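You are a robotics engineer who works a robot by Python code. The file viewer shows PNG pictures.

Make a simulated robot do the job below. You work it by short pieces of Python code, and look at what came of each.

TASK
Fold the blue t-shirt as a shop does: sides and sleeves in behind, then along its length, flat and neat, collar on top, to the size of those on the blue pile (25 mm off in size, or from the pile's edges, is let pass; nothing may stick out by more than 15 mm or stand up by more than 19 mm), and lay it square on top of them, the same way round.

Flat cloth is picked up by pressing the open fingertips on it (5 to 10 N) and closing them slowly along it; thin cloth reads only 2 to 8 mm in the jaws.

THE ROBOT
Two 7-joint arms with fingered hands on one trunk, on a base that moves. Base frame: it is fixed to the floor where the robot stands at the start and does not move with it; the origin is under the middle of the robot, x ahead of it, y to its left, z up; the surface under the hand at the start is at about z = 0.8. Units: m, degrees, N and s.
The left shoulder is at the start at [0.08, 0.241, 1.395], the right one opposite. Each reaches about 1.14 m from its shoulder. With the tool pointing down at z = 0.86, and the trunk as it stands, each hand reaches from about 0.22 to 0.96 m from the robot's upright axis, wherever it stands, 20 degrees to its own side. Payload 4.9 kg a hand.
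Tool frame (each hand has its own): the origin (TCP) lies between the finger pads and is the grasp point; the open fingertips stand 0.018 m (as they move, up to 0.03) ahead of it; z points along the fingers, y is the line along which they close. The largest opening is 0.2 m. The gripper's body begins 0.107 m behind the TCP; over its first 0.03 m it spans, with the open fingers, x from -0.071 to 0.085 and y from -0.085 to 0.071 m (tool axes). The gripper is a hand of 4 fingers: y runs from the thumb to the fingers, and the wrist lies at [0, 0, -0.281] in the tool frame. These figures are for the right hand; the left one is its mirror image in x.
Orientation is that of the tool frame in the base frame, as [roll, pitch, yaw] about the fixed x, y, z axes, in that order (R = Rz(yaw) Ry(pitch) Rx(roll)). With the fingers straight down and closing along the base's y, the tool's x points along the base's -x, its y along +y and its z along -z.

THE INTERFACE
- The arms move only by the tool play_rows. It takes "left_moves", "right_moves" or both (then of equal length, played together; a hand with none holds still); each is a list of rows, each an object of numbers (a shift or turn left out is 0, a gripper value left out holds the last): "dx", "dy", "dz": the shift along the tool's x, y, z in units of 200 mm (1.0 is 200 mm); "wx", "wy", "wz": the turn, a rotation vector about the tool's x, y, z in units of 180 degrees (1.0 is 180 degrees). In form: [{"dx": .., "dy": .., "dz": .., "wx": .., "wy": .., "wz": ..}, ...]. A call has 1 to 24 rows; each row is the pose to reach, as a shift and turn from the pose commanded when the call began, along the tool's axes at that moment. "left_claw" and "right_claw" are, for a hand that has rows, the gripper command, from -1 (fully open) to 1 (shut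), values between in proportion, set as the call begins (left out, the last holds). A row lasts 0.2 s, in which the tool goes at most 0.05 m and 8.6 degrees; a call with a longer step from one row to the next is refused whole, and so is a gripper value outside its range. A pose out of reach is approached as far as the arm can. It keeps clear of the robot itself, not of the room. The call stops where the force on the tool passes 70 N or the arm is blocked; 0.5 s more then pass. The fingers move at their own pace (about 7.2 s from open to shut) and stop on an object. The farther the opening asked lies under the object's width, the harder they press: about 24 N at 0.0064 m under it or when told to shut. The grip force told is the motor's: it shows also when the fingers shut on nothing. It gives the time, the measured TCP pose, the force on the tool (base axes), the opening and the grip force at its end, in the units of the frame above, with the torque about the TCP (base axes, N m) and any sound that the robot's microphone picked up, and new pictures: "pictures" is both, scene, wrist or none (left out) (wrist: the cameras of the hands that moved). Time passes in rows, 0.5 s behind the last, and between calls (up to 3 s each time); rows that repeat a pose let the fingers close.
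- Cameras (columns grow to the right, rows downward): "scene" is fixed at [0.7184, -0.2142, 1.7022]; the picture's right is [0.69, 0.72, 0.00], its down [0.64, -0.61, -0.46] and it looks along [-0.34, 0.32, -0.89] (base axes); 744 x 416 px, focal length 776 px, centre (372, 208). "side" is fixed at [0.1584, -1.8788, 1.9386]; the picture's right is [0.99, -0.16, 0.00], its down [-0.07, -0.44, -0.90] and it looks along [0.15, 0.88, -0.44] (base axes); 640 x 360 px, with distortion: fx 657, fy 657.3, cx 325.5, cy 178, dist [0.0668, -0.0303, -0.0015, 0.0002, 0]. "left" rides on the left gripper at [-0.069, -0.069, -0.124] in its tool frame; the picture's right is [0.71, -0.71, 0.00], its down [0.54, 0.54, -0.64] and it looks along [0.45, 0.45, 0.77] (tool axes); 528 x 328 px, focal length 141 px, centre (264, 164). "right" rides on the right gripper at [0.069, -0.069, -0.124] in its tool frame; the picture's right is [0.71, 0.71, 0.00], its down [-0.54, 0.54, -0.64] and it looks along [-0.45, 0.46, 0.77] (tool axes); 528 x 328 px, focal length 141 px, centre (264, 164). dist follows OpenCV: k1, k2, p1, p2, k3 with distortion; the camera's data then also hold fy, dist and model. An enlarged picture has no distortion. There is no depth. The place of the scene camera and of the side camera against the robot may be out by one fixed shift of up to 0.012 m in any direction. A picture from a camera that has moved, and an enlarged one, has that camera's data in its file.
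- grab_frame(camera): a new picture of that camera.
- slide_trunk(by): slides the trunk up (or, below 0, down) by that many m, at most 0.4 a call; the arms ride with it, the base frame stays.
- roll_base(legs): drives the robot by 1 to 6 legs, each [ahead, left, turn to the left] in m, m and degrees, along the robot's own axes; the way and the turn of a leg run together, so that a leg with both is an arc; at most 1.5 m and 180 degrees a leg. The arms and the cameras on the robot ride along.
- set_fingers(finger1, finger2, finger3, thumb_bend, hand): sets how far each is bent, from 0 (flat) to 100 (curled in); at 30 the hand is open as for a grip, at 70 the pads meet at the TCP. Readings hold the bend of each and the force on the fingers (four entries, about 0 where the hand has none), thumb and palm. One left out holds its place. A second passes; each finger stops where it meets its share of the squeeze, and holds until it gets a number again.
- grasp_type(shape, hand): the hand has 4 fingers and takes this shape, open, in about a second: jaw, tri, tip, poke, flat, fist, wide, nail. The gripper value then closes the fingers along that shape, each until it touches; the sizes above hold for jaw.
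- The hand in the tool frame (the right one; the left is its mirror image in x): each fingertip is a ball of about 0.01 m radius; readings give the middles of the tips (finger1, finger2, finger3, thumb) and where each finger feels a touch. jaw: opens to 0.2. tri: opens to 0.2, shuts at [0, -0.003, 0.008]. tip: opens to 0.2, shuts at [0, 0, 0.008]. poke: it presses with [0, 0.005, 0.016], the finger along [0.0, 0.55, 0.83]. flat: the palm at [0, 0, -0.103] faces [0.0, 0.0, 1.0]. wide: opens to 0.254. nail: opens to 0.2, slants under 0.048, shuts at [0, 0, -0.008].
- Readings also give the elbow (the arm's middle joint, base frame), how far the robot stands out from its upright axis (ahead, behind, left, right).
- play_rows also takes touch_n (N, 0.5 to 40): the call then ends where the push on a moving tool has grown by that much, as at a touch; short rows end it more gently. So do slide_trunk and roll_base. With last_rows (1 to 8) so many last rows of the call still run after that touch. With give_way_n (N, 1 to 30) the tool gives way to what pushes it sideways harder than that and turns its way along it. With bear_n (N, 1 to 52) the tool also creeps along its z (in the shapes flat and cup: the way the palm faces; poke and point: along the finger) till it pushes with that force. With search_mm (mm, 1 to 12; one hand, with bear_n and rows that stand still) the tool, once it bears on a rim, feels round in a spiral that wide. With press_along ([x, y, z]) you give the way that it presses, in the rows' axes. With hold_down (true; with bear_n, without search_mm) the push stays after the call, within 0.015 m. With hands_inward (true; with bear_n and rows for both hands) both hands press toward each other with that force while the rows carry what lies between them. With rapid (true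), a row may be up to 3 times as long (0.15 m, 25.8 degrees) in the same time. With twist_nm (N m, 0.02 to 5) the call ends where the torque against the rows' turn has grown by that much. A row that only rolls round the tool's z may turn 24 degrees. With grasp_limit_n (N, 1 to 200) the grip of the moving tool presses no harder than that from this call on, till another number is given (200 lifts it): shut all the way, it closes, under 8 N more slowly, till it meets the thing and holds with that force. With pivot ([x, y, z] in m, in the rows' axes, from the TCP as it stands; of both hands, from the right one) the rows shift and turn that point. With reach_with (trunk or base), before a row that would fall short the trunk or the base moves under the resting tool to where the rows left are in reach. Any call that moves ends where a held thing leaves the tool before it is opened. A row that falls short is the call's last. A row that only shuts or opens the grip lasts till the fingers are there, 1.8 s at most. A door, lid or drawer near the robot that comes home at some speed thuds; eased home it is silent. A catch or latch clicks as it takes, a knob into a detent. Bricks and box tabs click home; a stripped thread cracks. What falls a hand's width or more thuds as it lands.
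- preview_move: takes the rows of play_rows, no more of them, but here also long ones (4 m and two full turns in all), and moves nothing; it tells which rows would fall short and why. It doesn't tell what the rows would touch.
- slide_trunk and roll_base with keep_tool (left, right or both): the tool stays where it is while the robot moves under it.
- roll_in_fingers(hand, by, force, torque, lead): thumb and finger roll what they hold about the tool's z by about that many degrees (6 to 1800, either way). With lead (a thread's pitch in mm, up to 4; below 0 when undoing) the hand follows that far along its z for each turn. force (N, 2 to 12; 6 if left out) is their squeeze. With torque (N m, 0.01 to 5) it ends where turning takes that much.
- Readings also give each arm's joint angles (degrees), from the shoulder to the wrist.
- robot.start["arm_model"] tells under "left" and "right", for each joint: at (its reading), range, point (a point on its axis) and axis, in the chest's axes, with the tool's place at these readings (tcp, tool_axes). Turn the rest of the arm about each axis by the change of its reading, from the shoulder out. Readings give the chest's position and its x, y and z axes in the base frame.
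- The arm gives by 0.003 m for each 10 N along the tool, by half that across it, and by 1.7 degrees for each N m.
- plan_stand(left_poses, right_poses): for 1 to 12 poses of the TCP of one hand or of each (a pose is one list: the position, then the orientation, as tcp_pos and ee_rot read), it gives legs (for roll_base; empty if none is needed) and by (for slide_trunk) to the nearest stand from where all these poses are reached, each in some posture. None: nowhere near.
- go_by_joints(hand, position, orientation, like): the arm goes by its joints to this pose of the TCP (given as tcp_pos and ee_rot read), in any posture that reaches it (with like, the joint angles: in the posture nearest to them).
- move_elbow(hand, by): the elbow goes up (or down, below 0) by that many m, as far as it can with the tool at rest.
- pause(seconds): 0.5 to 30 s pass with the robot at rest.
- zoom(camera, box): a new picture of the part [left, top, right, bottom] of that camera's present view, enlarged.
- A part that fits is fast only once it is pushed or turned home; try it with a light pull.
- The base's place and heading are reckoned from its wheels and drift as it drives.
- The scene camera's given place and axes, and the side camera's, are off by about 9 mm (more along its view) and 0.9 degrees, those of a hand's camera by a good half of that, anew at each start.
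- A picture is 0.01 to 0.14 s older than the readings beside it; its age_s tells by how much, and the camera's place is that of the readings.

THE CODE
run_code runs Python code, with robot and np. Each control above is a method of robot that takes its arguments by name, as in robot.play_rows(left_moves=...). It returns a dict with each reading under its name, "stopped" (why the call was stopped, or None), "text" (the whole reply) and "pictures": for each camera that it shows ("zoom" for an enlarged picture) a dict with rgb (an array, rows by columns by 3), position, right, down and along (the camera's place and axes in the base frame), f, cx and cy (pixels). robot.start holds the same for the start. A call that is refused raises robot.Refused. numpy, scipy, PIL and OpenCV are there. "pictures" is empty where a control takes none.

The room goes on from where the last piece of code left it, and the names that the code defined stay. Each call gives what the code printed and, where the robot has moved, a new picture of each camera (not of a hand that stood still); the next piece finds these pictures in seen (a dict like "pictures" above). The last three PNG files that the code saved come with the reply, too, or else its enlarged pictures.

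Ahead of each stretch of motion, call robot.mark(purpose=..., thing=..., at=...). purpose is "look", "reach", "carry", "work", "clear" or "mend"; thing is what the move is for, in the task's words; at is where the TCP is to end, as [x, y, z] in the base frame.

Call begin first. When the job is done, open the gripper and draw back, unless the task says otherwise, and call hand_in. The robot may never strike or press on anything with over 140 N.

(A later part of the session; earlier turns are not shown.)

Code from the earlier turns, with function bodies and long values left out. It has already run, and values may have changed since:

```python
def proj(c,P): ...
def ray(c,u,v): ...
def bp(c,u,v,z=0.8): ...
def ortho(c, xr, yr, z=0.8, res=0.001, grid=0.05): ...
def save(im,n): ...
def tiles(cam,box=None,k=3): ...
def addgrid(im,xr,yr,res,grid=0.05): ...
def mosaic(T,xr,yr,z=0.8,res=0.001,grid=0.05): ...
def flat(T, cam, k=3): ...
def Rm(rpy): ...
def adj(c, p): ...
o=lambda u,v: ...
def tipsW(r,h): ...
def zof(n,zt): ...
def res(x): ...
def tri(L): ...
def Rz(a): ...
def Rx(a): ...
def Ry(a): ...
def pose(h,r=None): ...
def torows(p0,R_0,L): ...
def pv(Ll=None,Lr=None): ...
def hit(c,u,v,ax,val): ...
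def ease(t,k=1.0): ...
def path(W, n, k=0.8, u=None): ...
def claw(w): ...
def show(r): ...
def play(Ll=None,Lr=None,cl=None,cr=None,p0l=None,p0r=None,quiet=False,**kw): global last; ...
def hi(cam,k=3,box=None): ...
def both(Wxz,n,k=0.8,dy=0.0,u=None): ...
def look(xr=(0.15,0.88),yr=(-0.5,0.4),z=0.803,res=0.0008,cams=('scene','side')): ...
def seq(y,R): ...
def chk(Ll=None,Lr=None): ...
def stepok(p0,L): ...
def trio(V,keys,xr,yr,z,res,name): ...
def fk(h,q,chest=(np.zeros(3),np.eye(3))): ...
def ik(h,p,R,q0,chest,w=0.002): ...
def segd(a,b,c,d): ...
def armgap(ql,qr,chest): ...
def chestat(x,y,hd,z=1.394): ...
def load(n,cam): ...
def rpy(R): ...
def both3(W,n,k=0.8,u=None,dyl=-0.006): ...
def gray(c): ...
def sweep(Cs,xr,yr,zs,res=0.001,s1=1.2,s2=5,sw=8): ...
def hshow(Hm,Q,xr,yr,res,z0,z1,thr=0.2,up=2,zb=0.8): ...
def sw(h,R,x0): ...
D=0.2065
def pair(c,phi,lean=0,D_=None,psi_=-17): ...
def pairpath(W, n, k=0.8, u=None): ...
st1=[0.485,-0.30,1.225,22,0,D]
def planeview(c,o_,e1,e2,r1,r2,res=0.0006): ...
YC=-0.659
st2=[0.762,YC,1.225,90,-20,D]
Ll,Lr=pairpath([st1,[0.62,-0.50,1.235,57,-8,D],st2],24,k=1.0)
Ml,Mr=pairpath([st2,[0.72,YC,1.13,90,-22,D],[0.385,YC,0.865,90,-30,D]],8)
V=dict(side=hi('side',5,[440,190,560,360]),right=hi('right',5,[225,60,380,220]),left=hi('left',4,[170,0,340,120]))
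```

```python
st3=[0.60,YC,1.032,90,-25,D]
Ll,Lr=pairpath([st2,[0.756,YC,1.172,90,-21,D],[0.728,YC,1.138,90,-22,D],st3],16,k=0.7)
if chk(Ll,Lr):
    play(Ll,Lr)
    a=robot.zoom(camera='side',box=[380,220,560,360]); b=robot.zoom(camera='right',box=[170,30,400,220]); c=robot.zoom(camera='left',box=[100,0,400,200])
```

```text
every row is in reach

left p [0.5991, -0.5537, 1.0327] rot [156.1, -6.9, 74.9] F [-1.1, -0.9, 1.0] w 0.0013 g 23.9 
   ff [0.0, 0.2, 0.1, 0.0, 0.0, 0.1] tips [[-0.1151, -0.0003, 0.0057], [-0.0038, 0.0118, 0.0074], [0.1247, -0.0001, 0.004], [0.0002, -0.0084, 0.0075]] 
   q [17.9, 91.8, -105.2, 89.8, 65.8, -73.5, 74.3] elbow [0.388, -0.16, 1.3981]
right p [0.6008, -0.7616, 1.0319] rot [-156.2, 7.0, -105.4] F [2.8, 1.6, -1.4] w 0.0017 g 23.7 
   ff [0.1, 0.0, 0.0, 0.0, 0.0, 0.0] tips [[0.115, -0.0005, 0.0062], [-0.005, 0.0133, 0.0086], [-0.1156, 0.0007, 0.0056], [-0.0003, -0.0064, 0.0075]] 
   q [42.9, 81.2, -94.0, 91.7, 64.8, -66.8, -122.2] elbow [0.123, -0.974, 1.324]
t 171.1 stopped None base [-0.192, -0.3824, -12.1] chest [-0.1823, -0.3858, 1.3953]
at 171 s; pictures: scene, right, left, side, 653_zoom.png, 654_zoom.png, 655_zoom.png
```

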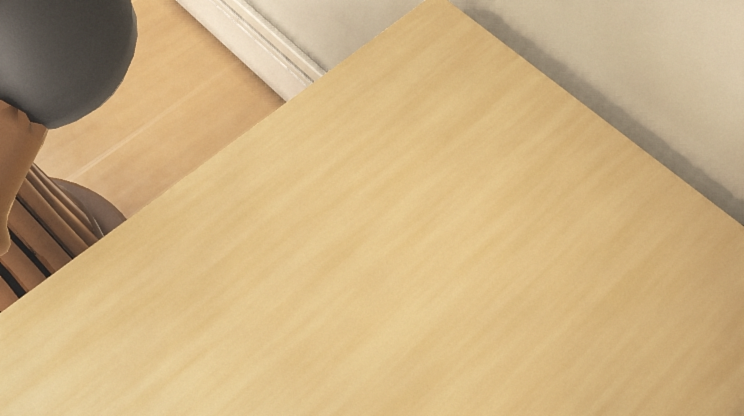

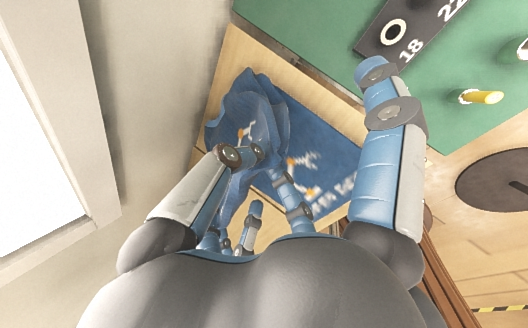

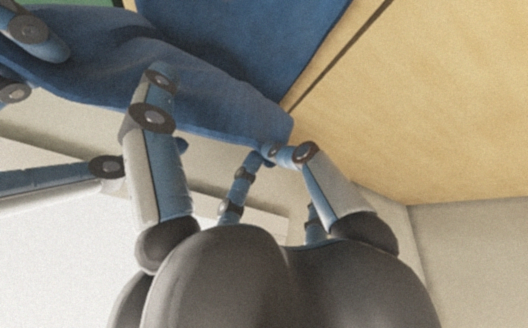

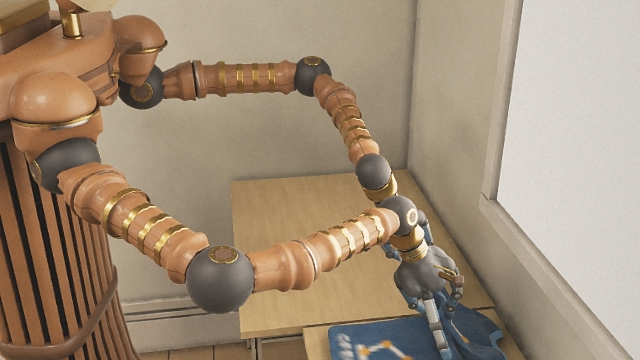

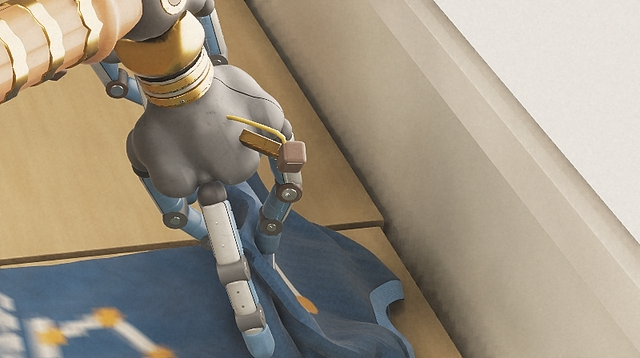

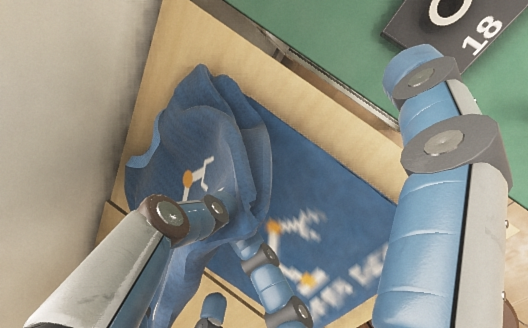

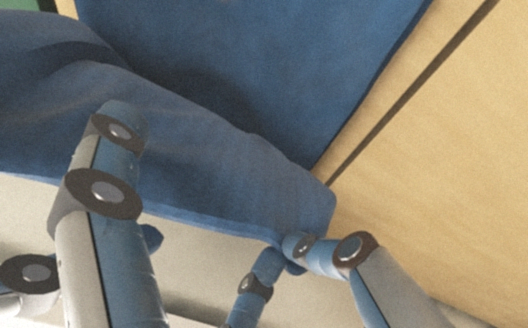

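```python
st4=[0.405,YC,0.875,90,-30,D]
Ll,Lr=pairpath([st3,[0.50,YC,0.948,90,-28,D],st4],14,k=0.8)
def look2(z=0.85):
    V=dict(side=hi('side',5,[310,270,510,360]),right=hi('right',3,[90,0,440,260]),left=hi('left',3,[0,0,400,260]))
    A=[ortho(V[k],(0.3,0.85),(-0.87,-0.44),z=z,res=0.0007) for k in V]
    save(np.hstack(A),'a.png'); save(V['side']['rgb'][1350:1800,1550:2550],'b.png'); save(V['right']['rgb'][:780,270:1320],'c.png'); return V
if chk(Ll,Lr):
    play(Ll,Lr); V=look2()
```

```text
every row is in reach

left p [0.4052, -0.5541, 0.8745] rot [151.3, -8.8, 75.1] F [-0.6, 0.8, 1.4] w 0.0013 g 23.9 
   ff [0.0, 0.1, 0.0, 0.1, 0.0, 0.0] tips [[-0.1151, -0.0003, 0.0057], [-0.0038, 0.0118, 0.0074], [0.1247, -0.0001, 0.004], [0.0002, -0.0084, 0.0075]] 
   q [12.9, 79.8, -118.7, 107.8, 42.5, -81.3, 104.6] elbow [0.376, -0.196, 1.296]
right p [0.4057, -0.7615, 0.874] rot [-150.8, 8.6, -105.0] F [1.7, 0.5, -0.3] w 0.0017 g 23.9 
   ff [0.0, 0.0, 0.1, 0.0, 0.0, 0.1] tips [[0.115, -0.0005, 0.0062], [-0.005, 0.0133, 0.0086], [-0.1156, 0.0007, 0.0056], [-0.0003, -0.0064, 0.0075]] 
   q [66.1, 67.9, -114.6, 117.2, 33.6, -60.6, -107.5] elbow [-0.043, -1.027, 1.211]
t 174.8 stopped None base [-0.1919, -0.3824, -12.1] chest [-0.1844, -0.3862, 1.3949]
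at 175 s; pictures: scene, right, left, side, a.png, b.png, c.png
```

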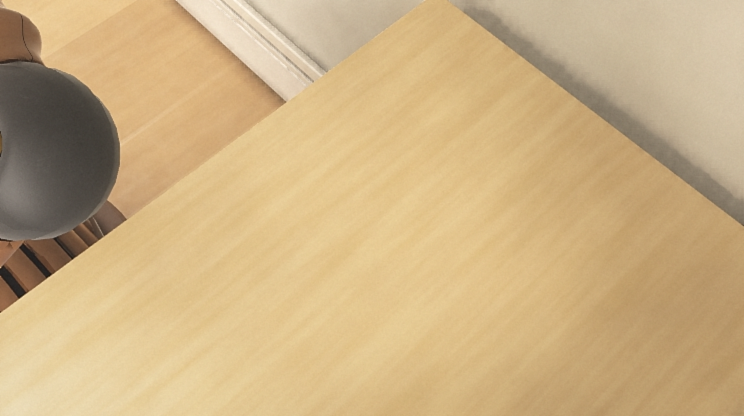

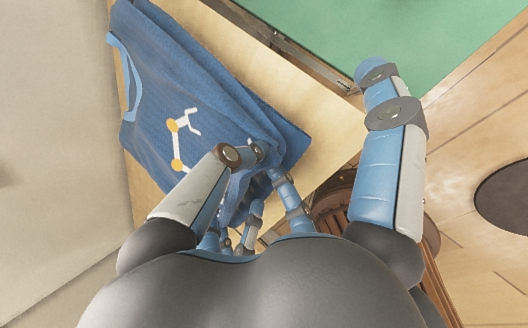

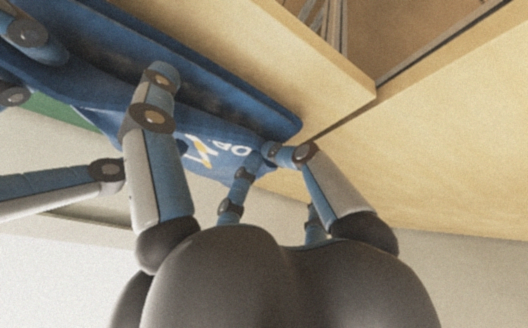

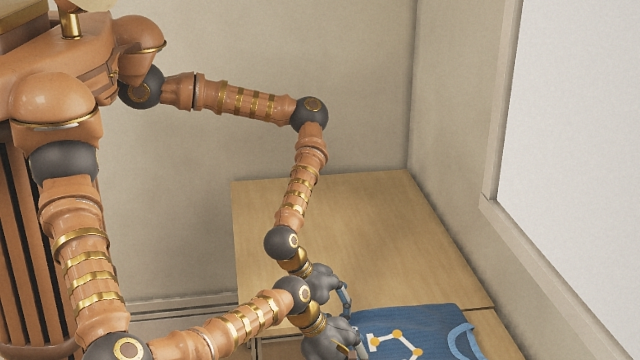

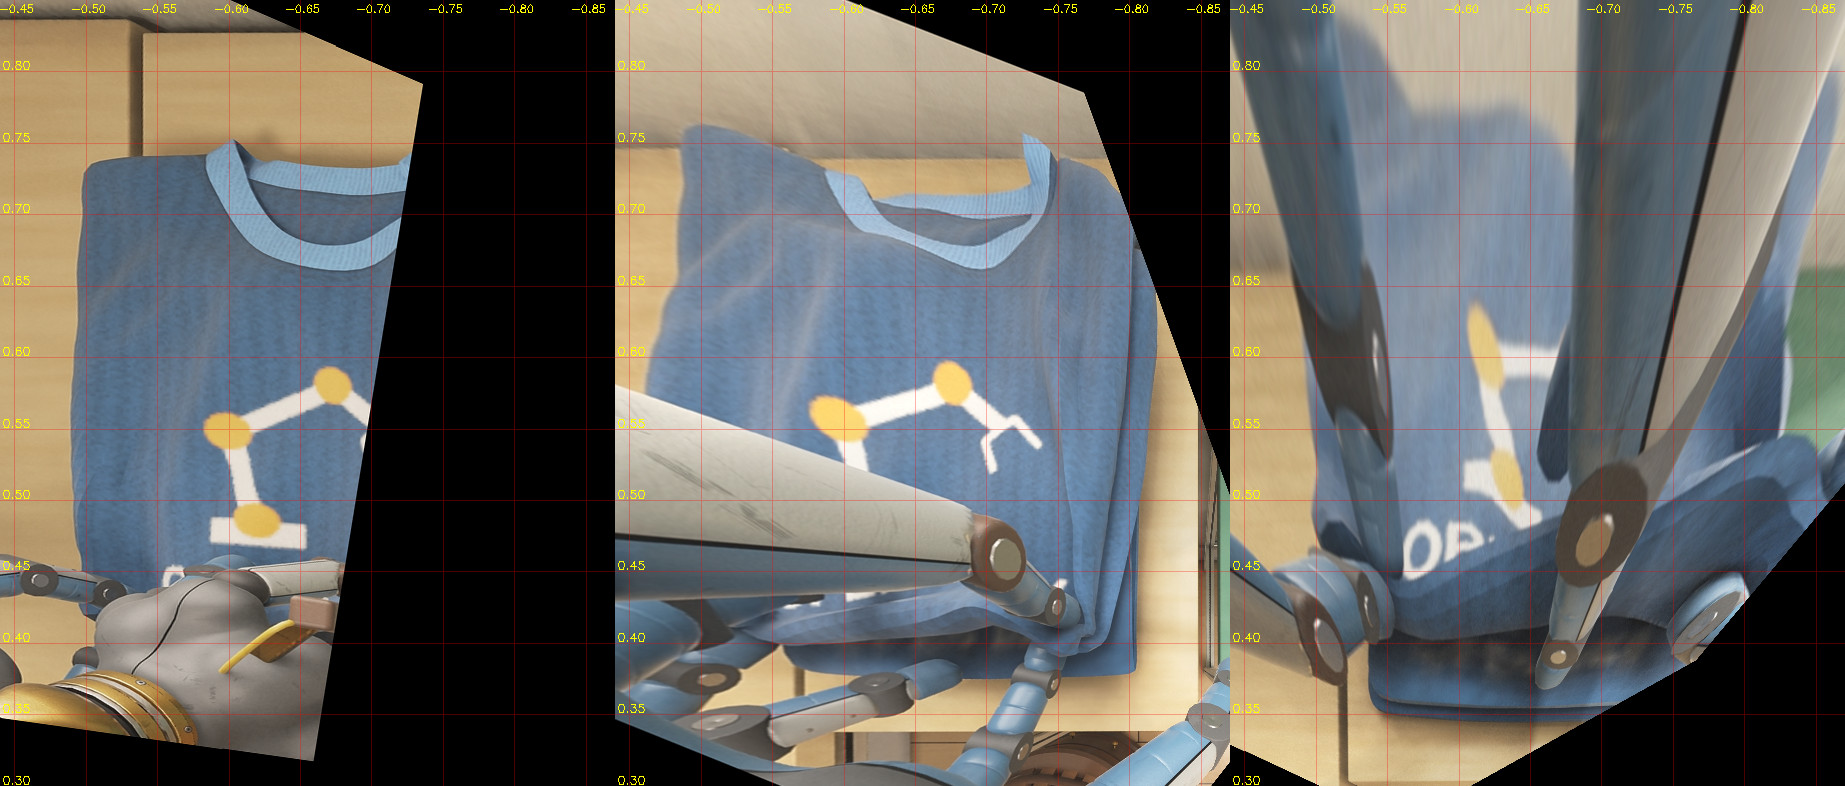

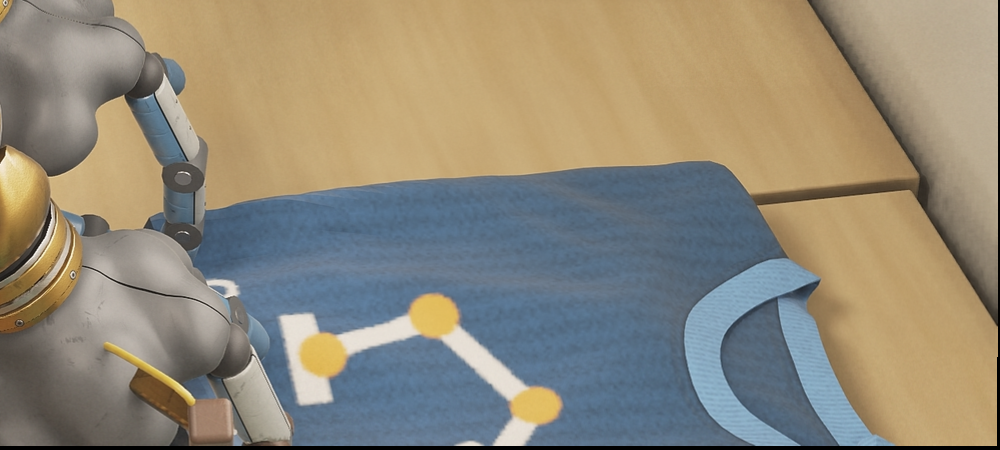

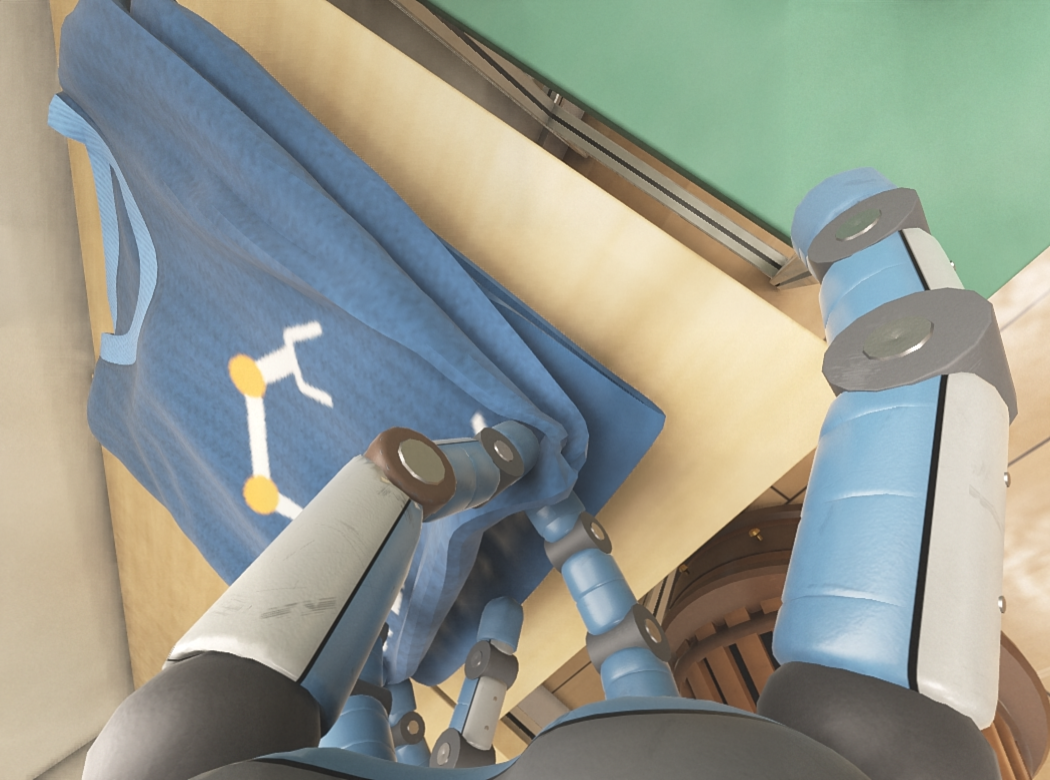

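```python
Sd=dict(V['side']); Sd['position']=Sd['position']+np.array([0,-0.005,0])
so=lambda u,v:(1550+u,1350+v); ro=lambda u,v:(270+u,v)
for n,a_,b_ in [('d1',so(535,405),ro(247,374)),('d2',so(434,316),ro(261,494)),('collar front low',so(700,370),ro(156,268)),('collar +y outer',so(770,260),ro(100,358)),('shoulder +y',so(722,163),ro(90,425))]:
    P,e=tri([(Sd,a_),(V['right'],b_)]); print(n,np.round(P,4),e)
for z in (0.83,0.84,0.85,0.86):
    print(z,'tip+y',np.round(bp(Sd,*so(819,279),z),3),'tip-y',np.round(bp(V['right'],*ro(50,110),z),3),'pile corner',np.round(bp(V['right'],*ro(665,418),z),3),'bottom half edge',np.round(bp(V['right'],*ro(290,88),z),3),np.round(bp(V['right'],*ro(420,222),z),3))
print(V['right']['position'])
print('table2 corner',np.round(bp(V['right'],*ro(832,345),0.80),3))
```

```text
d1 [ 0.5789 -0.6806  0.8528] [array([0.1, 0.5]), array([-0.3,  0.3])]
d2 [ 0.5442 -0.6165  0.8611] [array([-0.7, -1.3]), array([ 0.5, -1.1])]
collar front low [ 0.6597 -0.6906  0.8596] [array([ 1.8, 20.5]), array([-15.1,   9.5])]
collar +y outer [ 0.7331 -0.5857  0.8488] [array([-0.9, -2.5]), array([ 1.2, -1.4])]
shoulder +y [ 0.7276 -0.526   0.8642] [array([1.2, 2.2]), array([-0.8,  1.4])]
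0.83 tip+y [ 0.763 -0.585  0.83 ] tip-y [ 0.8   -0.719  0.83 ] pile corner [ 0.38  -0.797  0.83 ] bottom half edge [ 0.602 -0.814  0.83 ] [ 0.517 -0.801  0.83 ]
0.84 tip+y [ 0.757 -0.596  0.84 ] tip-y [ 0.776 -0.726  0.84 ] pile corner [ 0.38 -0.8   0.84] bottom half edge [ 0.589 -0.816  0.84 ] [ 0.509 -0.804  0.84 ]
0.85 tip+y [ 0.752 -0.608  0.85 ] tip-y [ 0.753 -0.734  0.85 ] pile corner [ 0.381 -0.803  0.85 ] bottom half edge [ 0.577 -0.818  0.85 ] [ 0.501 -0.806  0.85 ]
0.86 tip+y [ 0.746 -0.62   0.86 ] tip-y [ 0.729 -0.741  0.86 ] pile corner [ 0.381 -0.806  0.86 ] bottom half edge [ 0.564 -0.819  0.86 ] [ 0.494 -0.809  0.86 ]
[ 0.38377531 -0.8474286   1.00556708]
table2 corner [ 0.349 -0.849  0.8  ]
at 175 s; pictures: none, as the robot has not moved
```

```python
st5=[0.383,YC,0.866,92,-42,0.213]
Ll,Lr=pairpath([st4,st5],8,k=0.8)
if chk(Ll,Lr):
    play(Ll,Lr); V=look2()
```

```text
every row is in reach

left p [0.3794, -0.5528, 0.8661] rot [139.2, -11.1, 79.2] F [-1.4, 0.8, 1.7] w 0.001 g 23.8 
   ff [0.0, 0.0, 0.1, 0.0, 0.0, 0.0] tips [[-0.1151, -0.0003, 0.0057], [-0.0039, 0.0105, 0.009], [0.1247, -0.0001, 0.004], [0.0, -0.009, 0.0066]] 
   q [7.4, 76.7, -123.6, 109.9, 31.0, -92.4, 116.7] elbow [0.365, -0.235, 1.27]
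right p [0.3867, -0.7656, 0.866] rot [-139.4, 11.3, -100.7] F [0.9, 2.5, -0.6] w 0.0017 g 23.8 
   ff [0.0, 0.0, 0.0, 0.1, 0.0, 0.2] tips [[0.115, -0.0005, 0.0062], [-0.0061, 0.0133, 0.0081], [-0.1156, 0.0007, 0.0056], [-0.0003, -0.0064, 0.0075]] 
   q [76.4, 63.2, -121.6, 120.8, 15.9, -51.5, -106.7] elbow [-0.118, -1.024, 1.174]
t 176.9 stopped None base [-0.1919, -0.3824, -12.1] chest [-0.1849, -0.3865, 1.395]
at 177 s; pictures: scene, right, left, side, a.png, b.png, c.png
```

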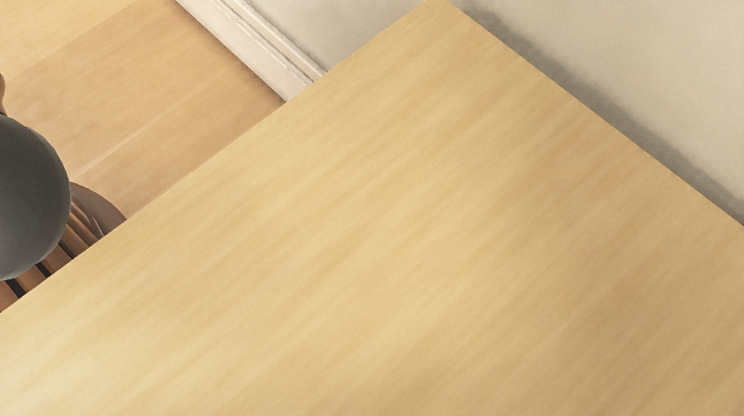

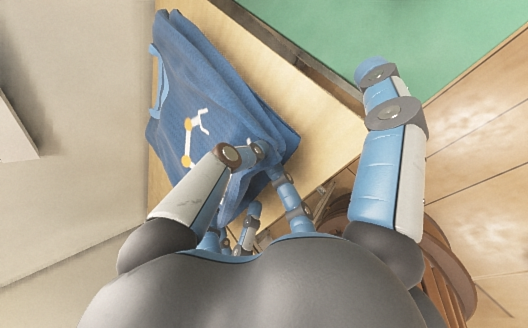

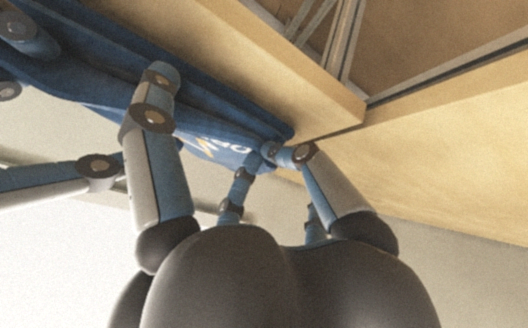

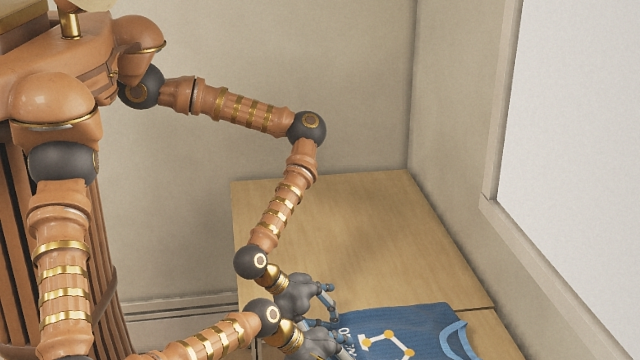

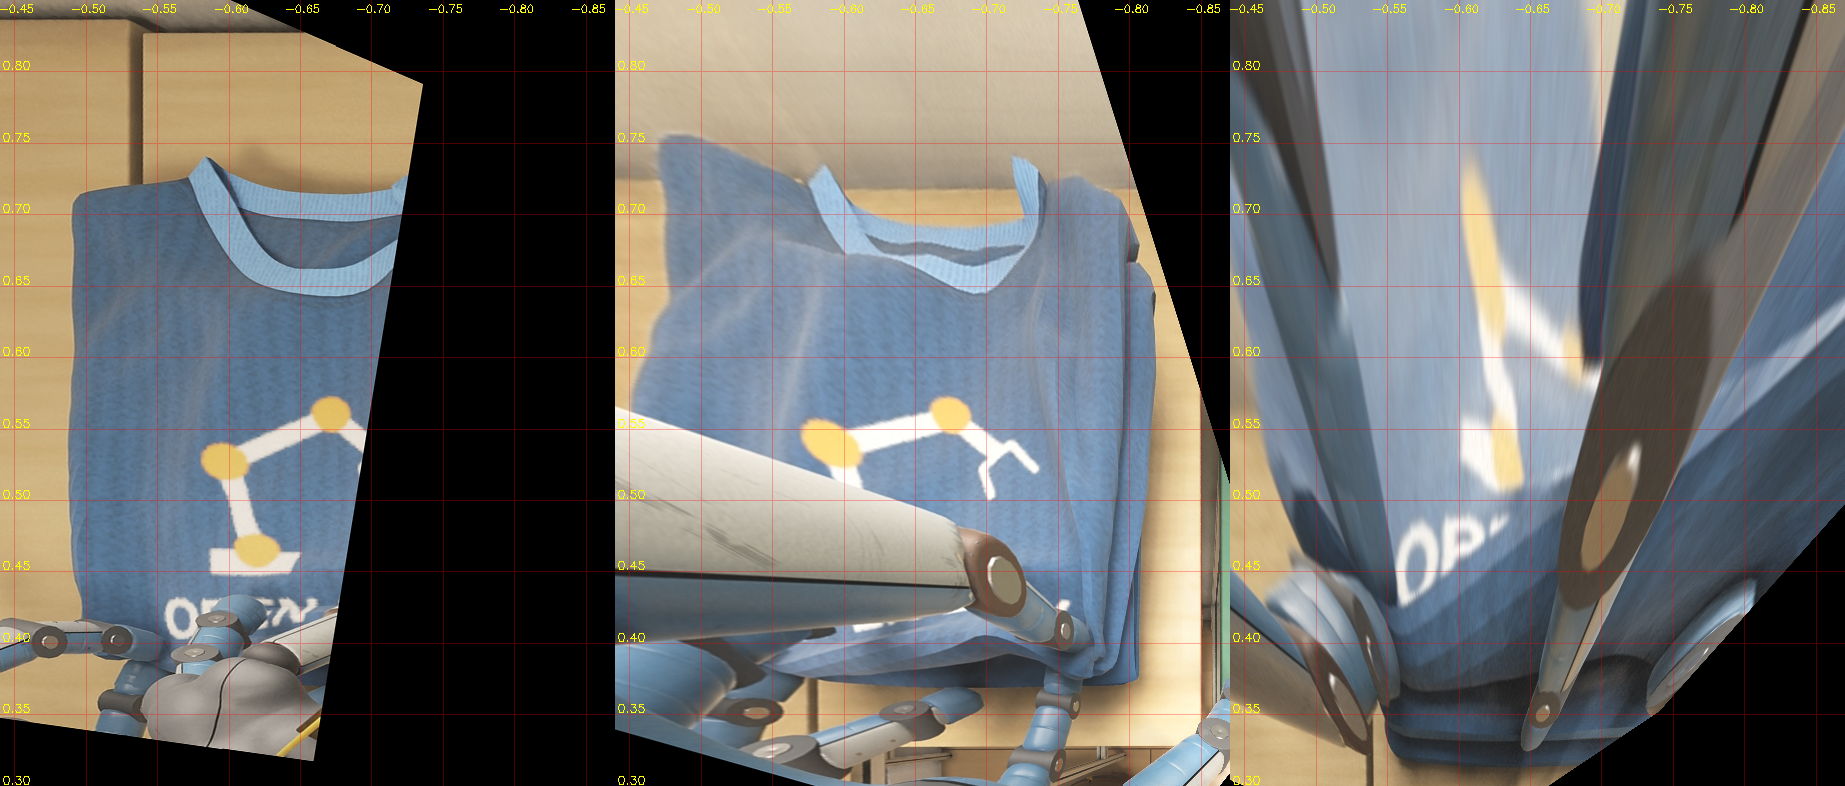

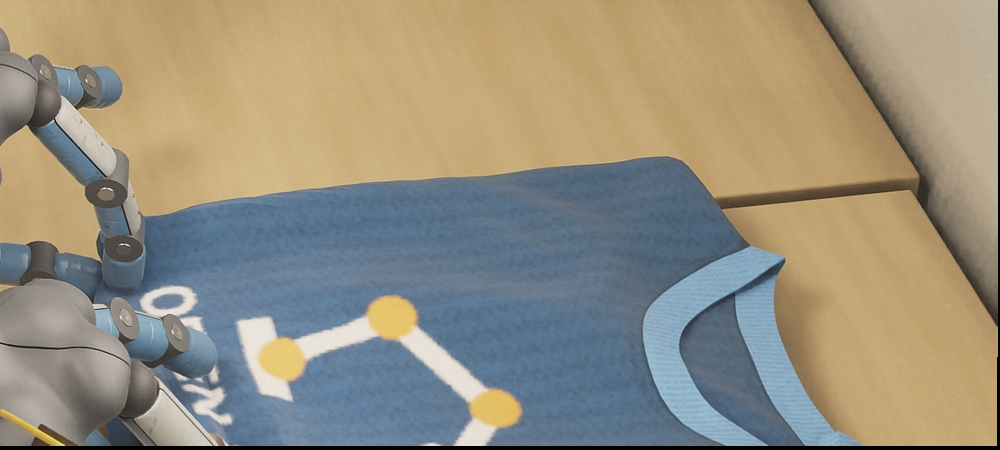

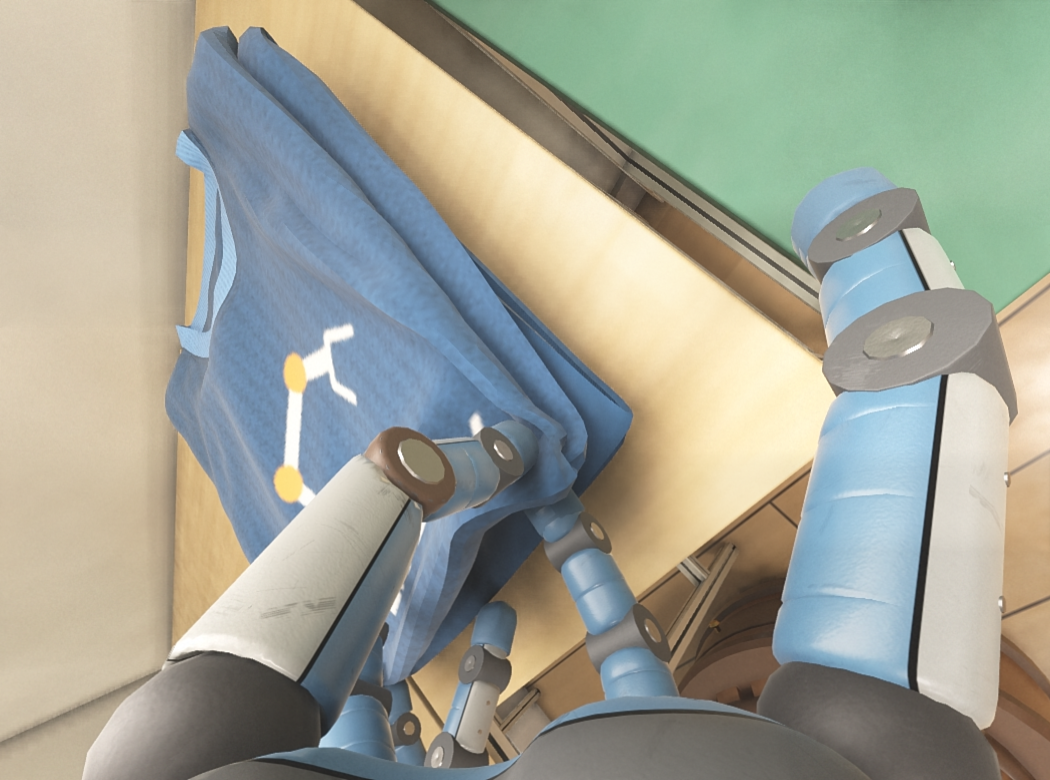

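```python
robot.mark(purpose='clear',thing='folded blue t-shirt on the pile',at=[0.40,-0.55,1.05])
(pl,Rl),(pr,Rr)=pair(st5[:3],st5[3],st5[4],st5[5]); axz=Rl[:,2]
up=[*(np.array(st5[:3])-0.06*axz),92,-42,0.213]; st6=[0.43,YC,1.06,92,-30,0.28]
Ml,Mr=pairpath([st5,up,st6],14,k=0.8)
Ll=[(pl+[0,0,-0.002],Rl)]*5+Ml; Lr=[(pr+[0,0,-0.002],Rr)]*5+Mr
if chk(Ll,Lr):
    play(Ll,Lr,claw(0.035),claw(0.035)); V=look2()
```

```text
every row is in reach

left p [0.4241, -0.5186, 1.0593] rot [150.8, -8.7, 77.1] F [-0.3, -1.0, 1.1] w 0.0343 g 0.0 
   ff [0.1, 0.0, 0.0, 0.1, 0.0, 0.1] tips [[-0.146, 0.0005, -0.013], [-0.0005, 0.0274, 0.0078], [0.1452, 0.0002, -0.012], [-0.0001, -0.0269, 0.0077]] 
   q [21.7, 90.9, -102.7, 120.5, 56.4, -91.7, 98.8] elbow [0.387, -0.13, 1.389]
right p [0.4349, -0.7992, 1.0594] rot [-150.9, 8.6, -102.8] F [-0.4, 1.1, -1.4] w 0.0353 g 0.0 
   ff [0.0, 0.0, 0.0, 0.0, 0.1, 0.1] tips [[0.1457, 0.0002, -0.0136], [0.0, 0.0273, 0.008], [-0.1444, 0.0001, -0.0111], [-0.0006, -0.0281, 0.008]] 
   q [65.8, 85.9, -99.5, 122.3, 58.6, -62.8, -113.4] elbow [-0.031, -1.063, 1.353]
t 181.8 stopped None base [-0.192, -0.3824, -12.1] chest [-0.1843, -0.3862, 1.3916]
at 182 s; pictures: scene, right, left, side, a.png, b.png, c.png
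```

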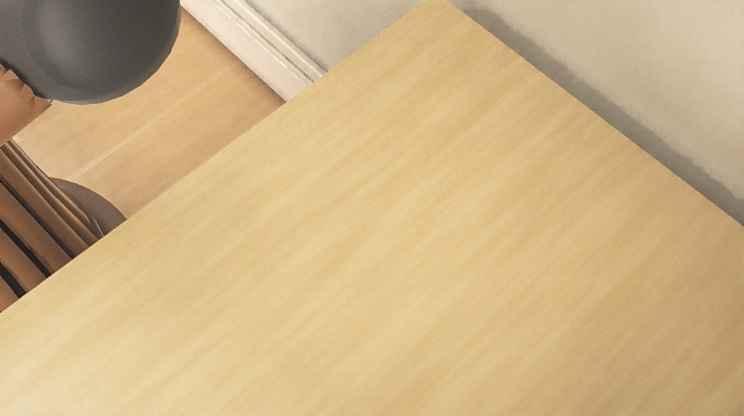

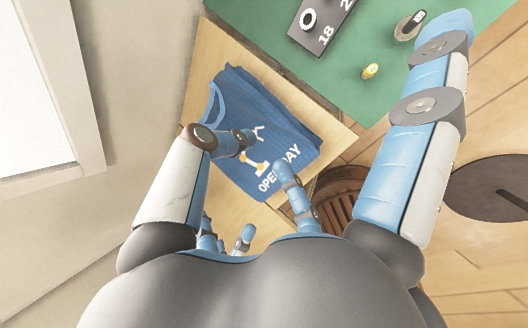

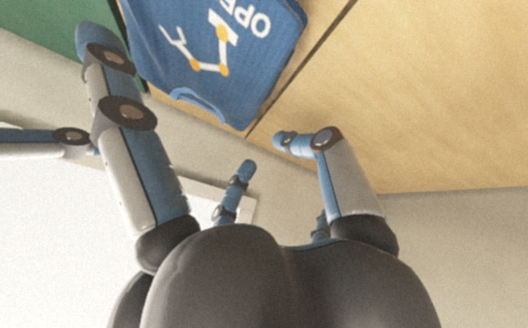

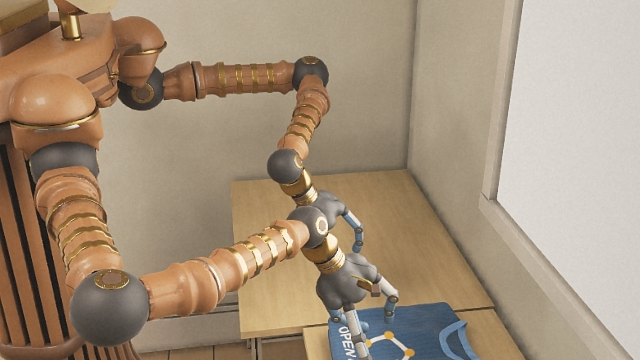

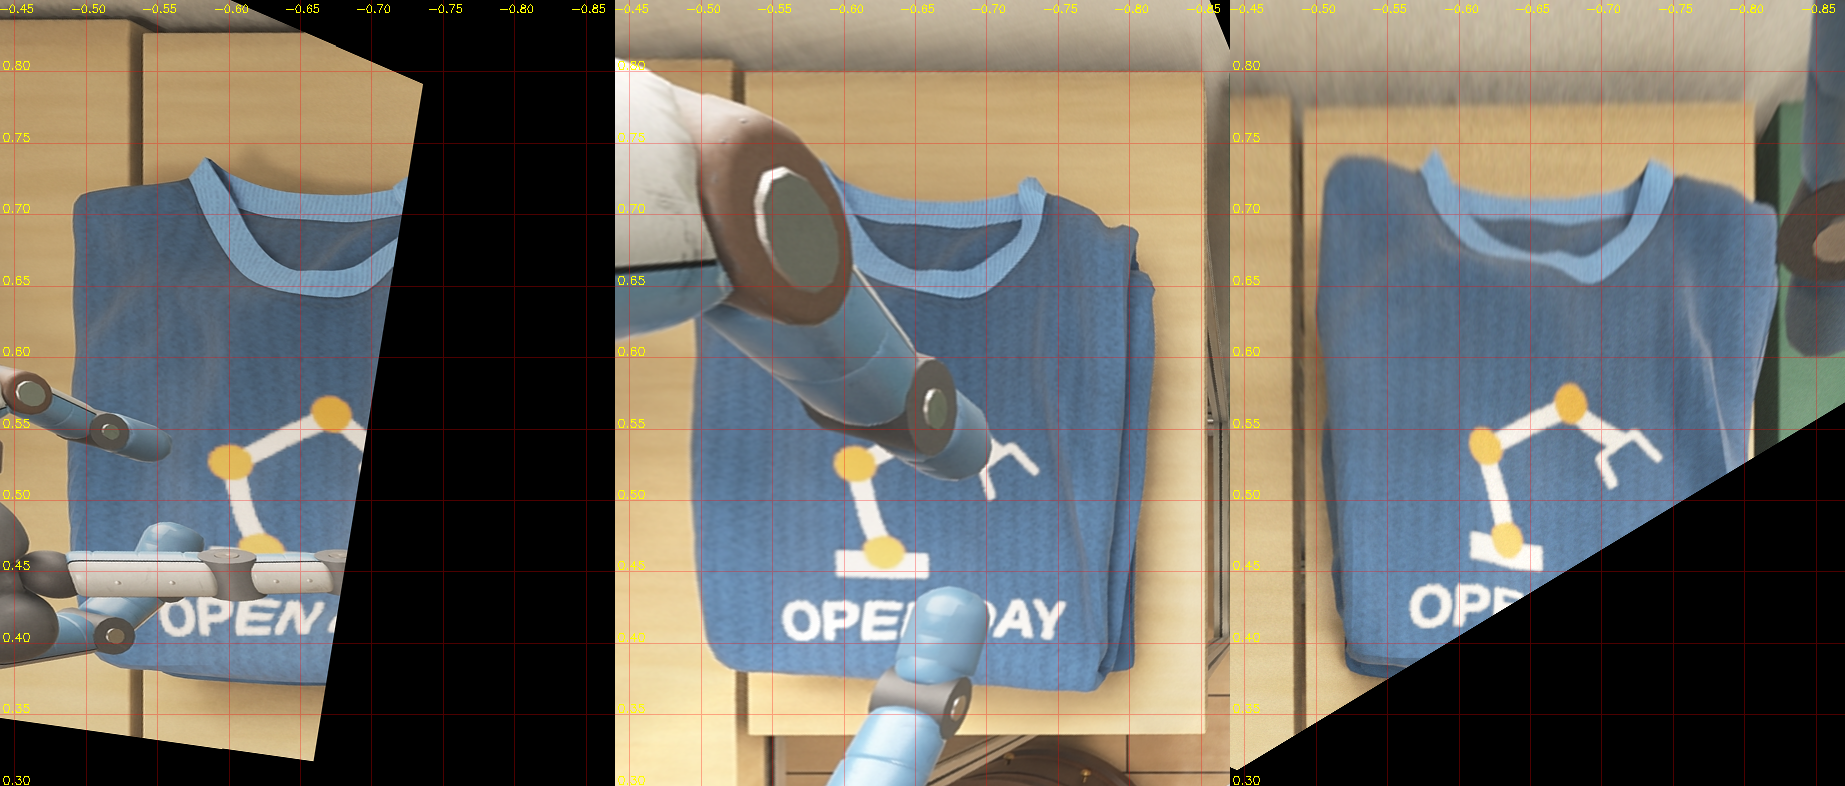

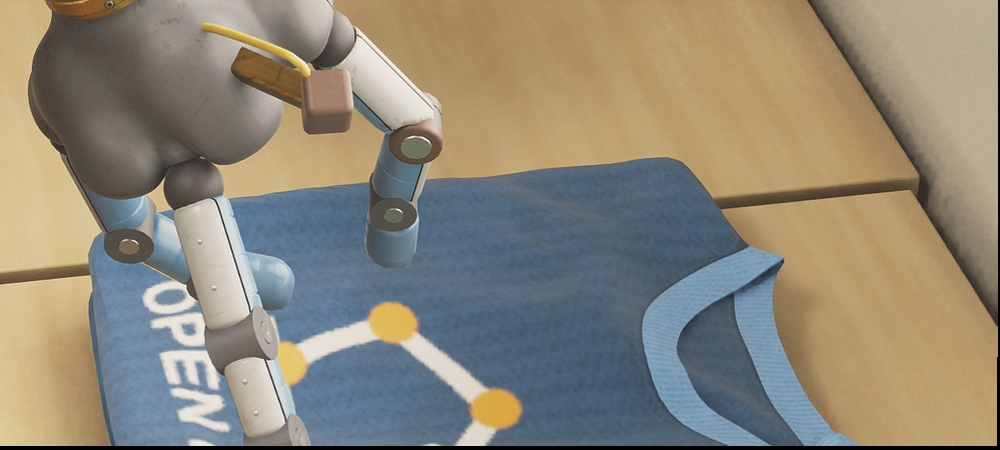

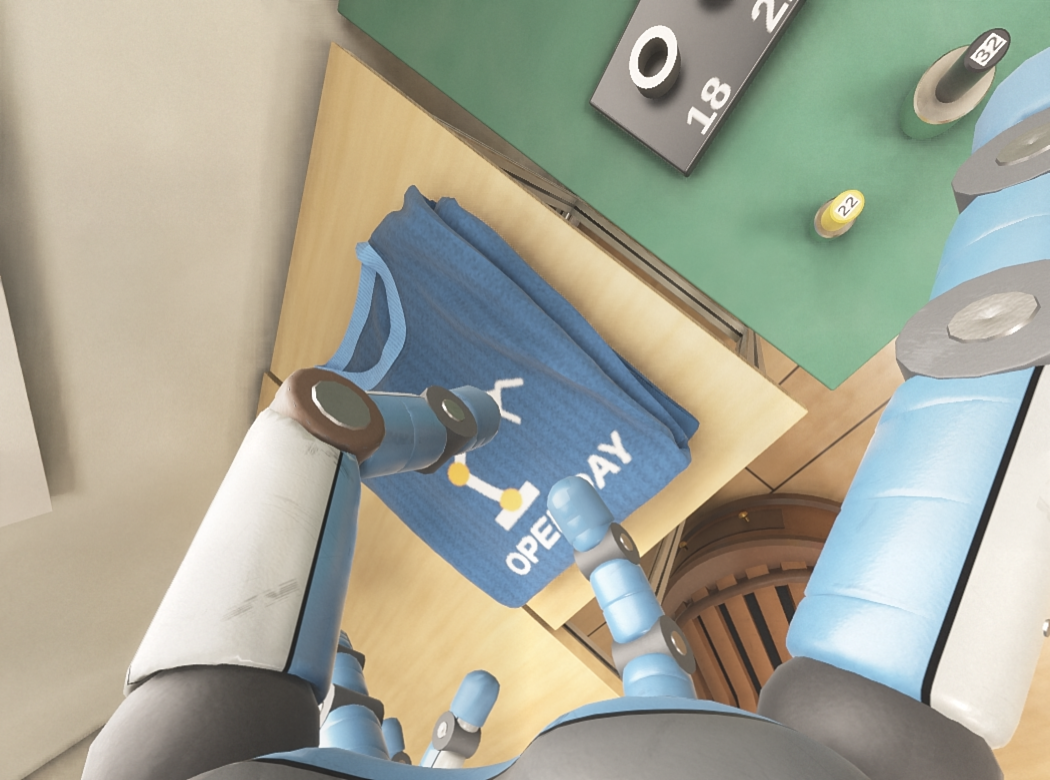

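```python
W6=dict(side=hi('side',6,[300,285,500,360]),right=hi('right',6,[170,5,370,215]),left=hi('left',6,[110,0,345,145]))
save(W6['right']['rgb'][30:1290,1020:2220],'a.png'); save(W6['left']['rgb'][0:870,660:2070],'b.png'); save(W6['side']['rgb'][1710:2160,1800:3000],'c.png')
for k in W6: print(k,W6[k]['position'])
```

```text
side [ 0.15675004 -1.8748222   1.94136313]
right [ 0.41647893 -0.88612343  1.19086682]
left [ 0.28361722 -0.57141613  1.12630485]
at 182 s; pictures: a.png, b.png, c.png
```

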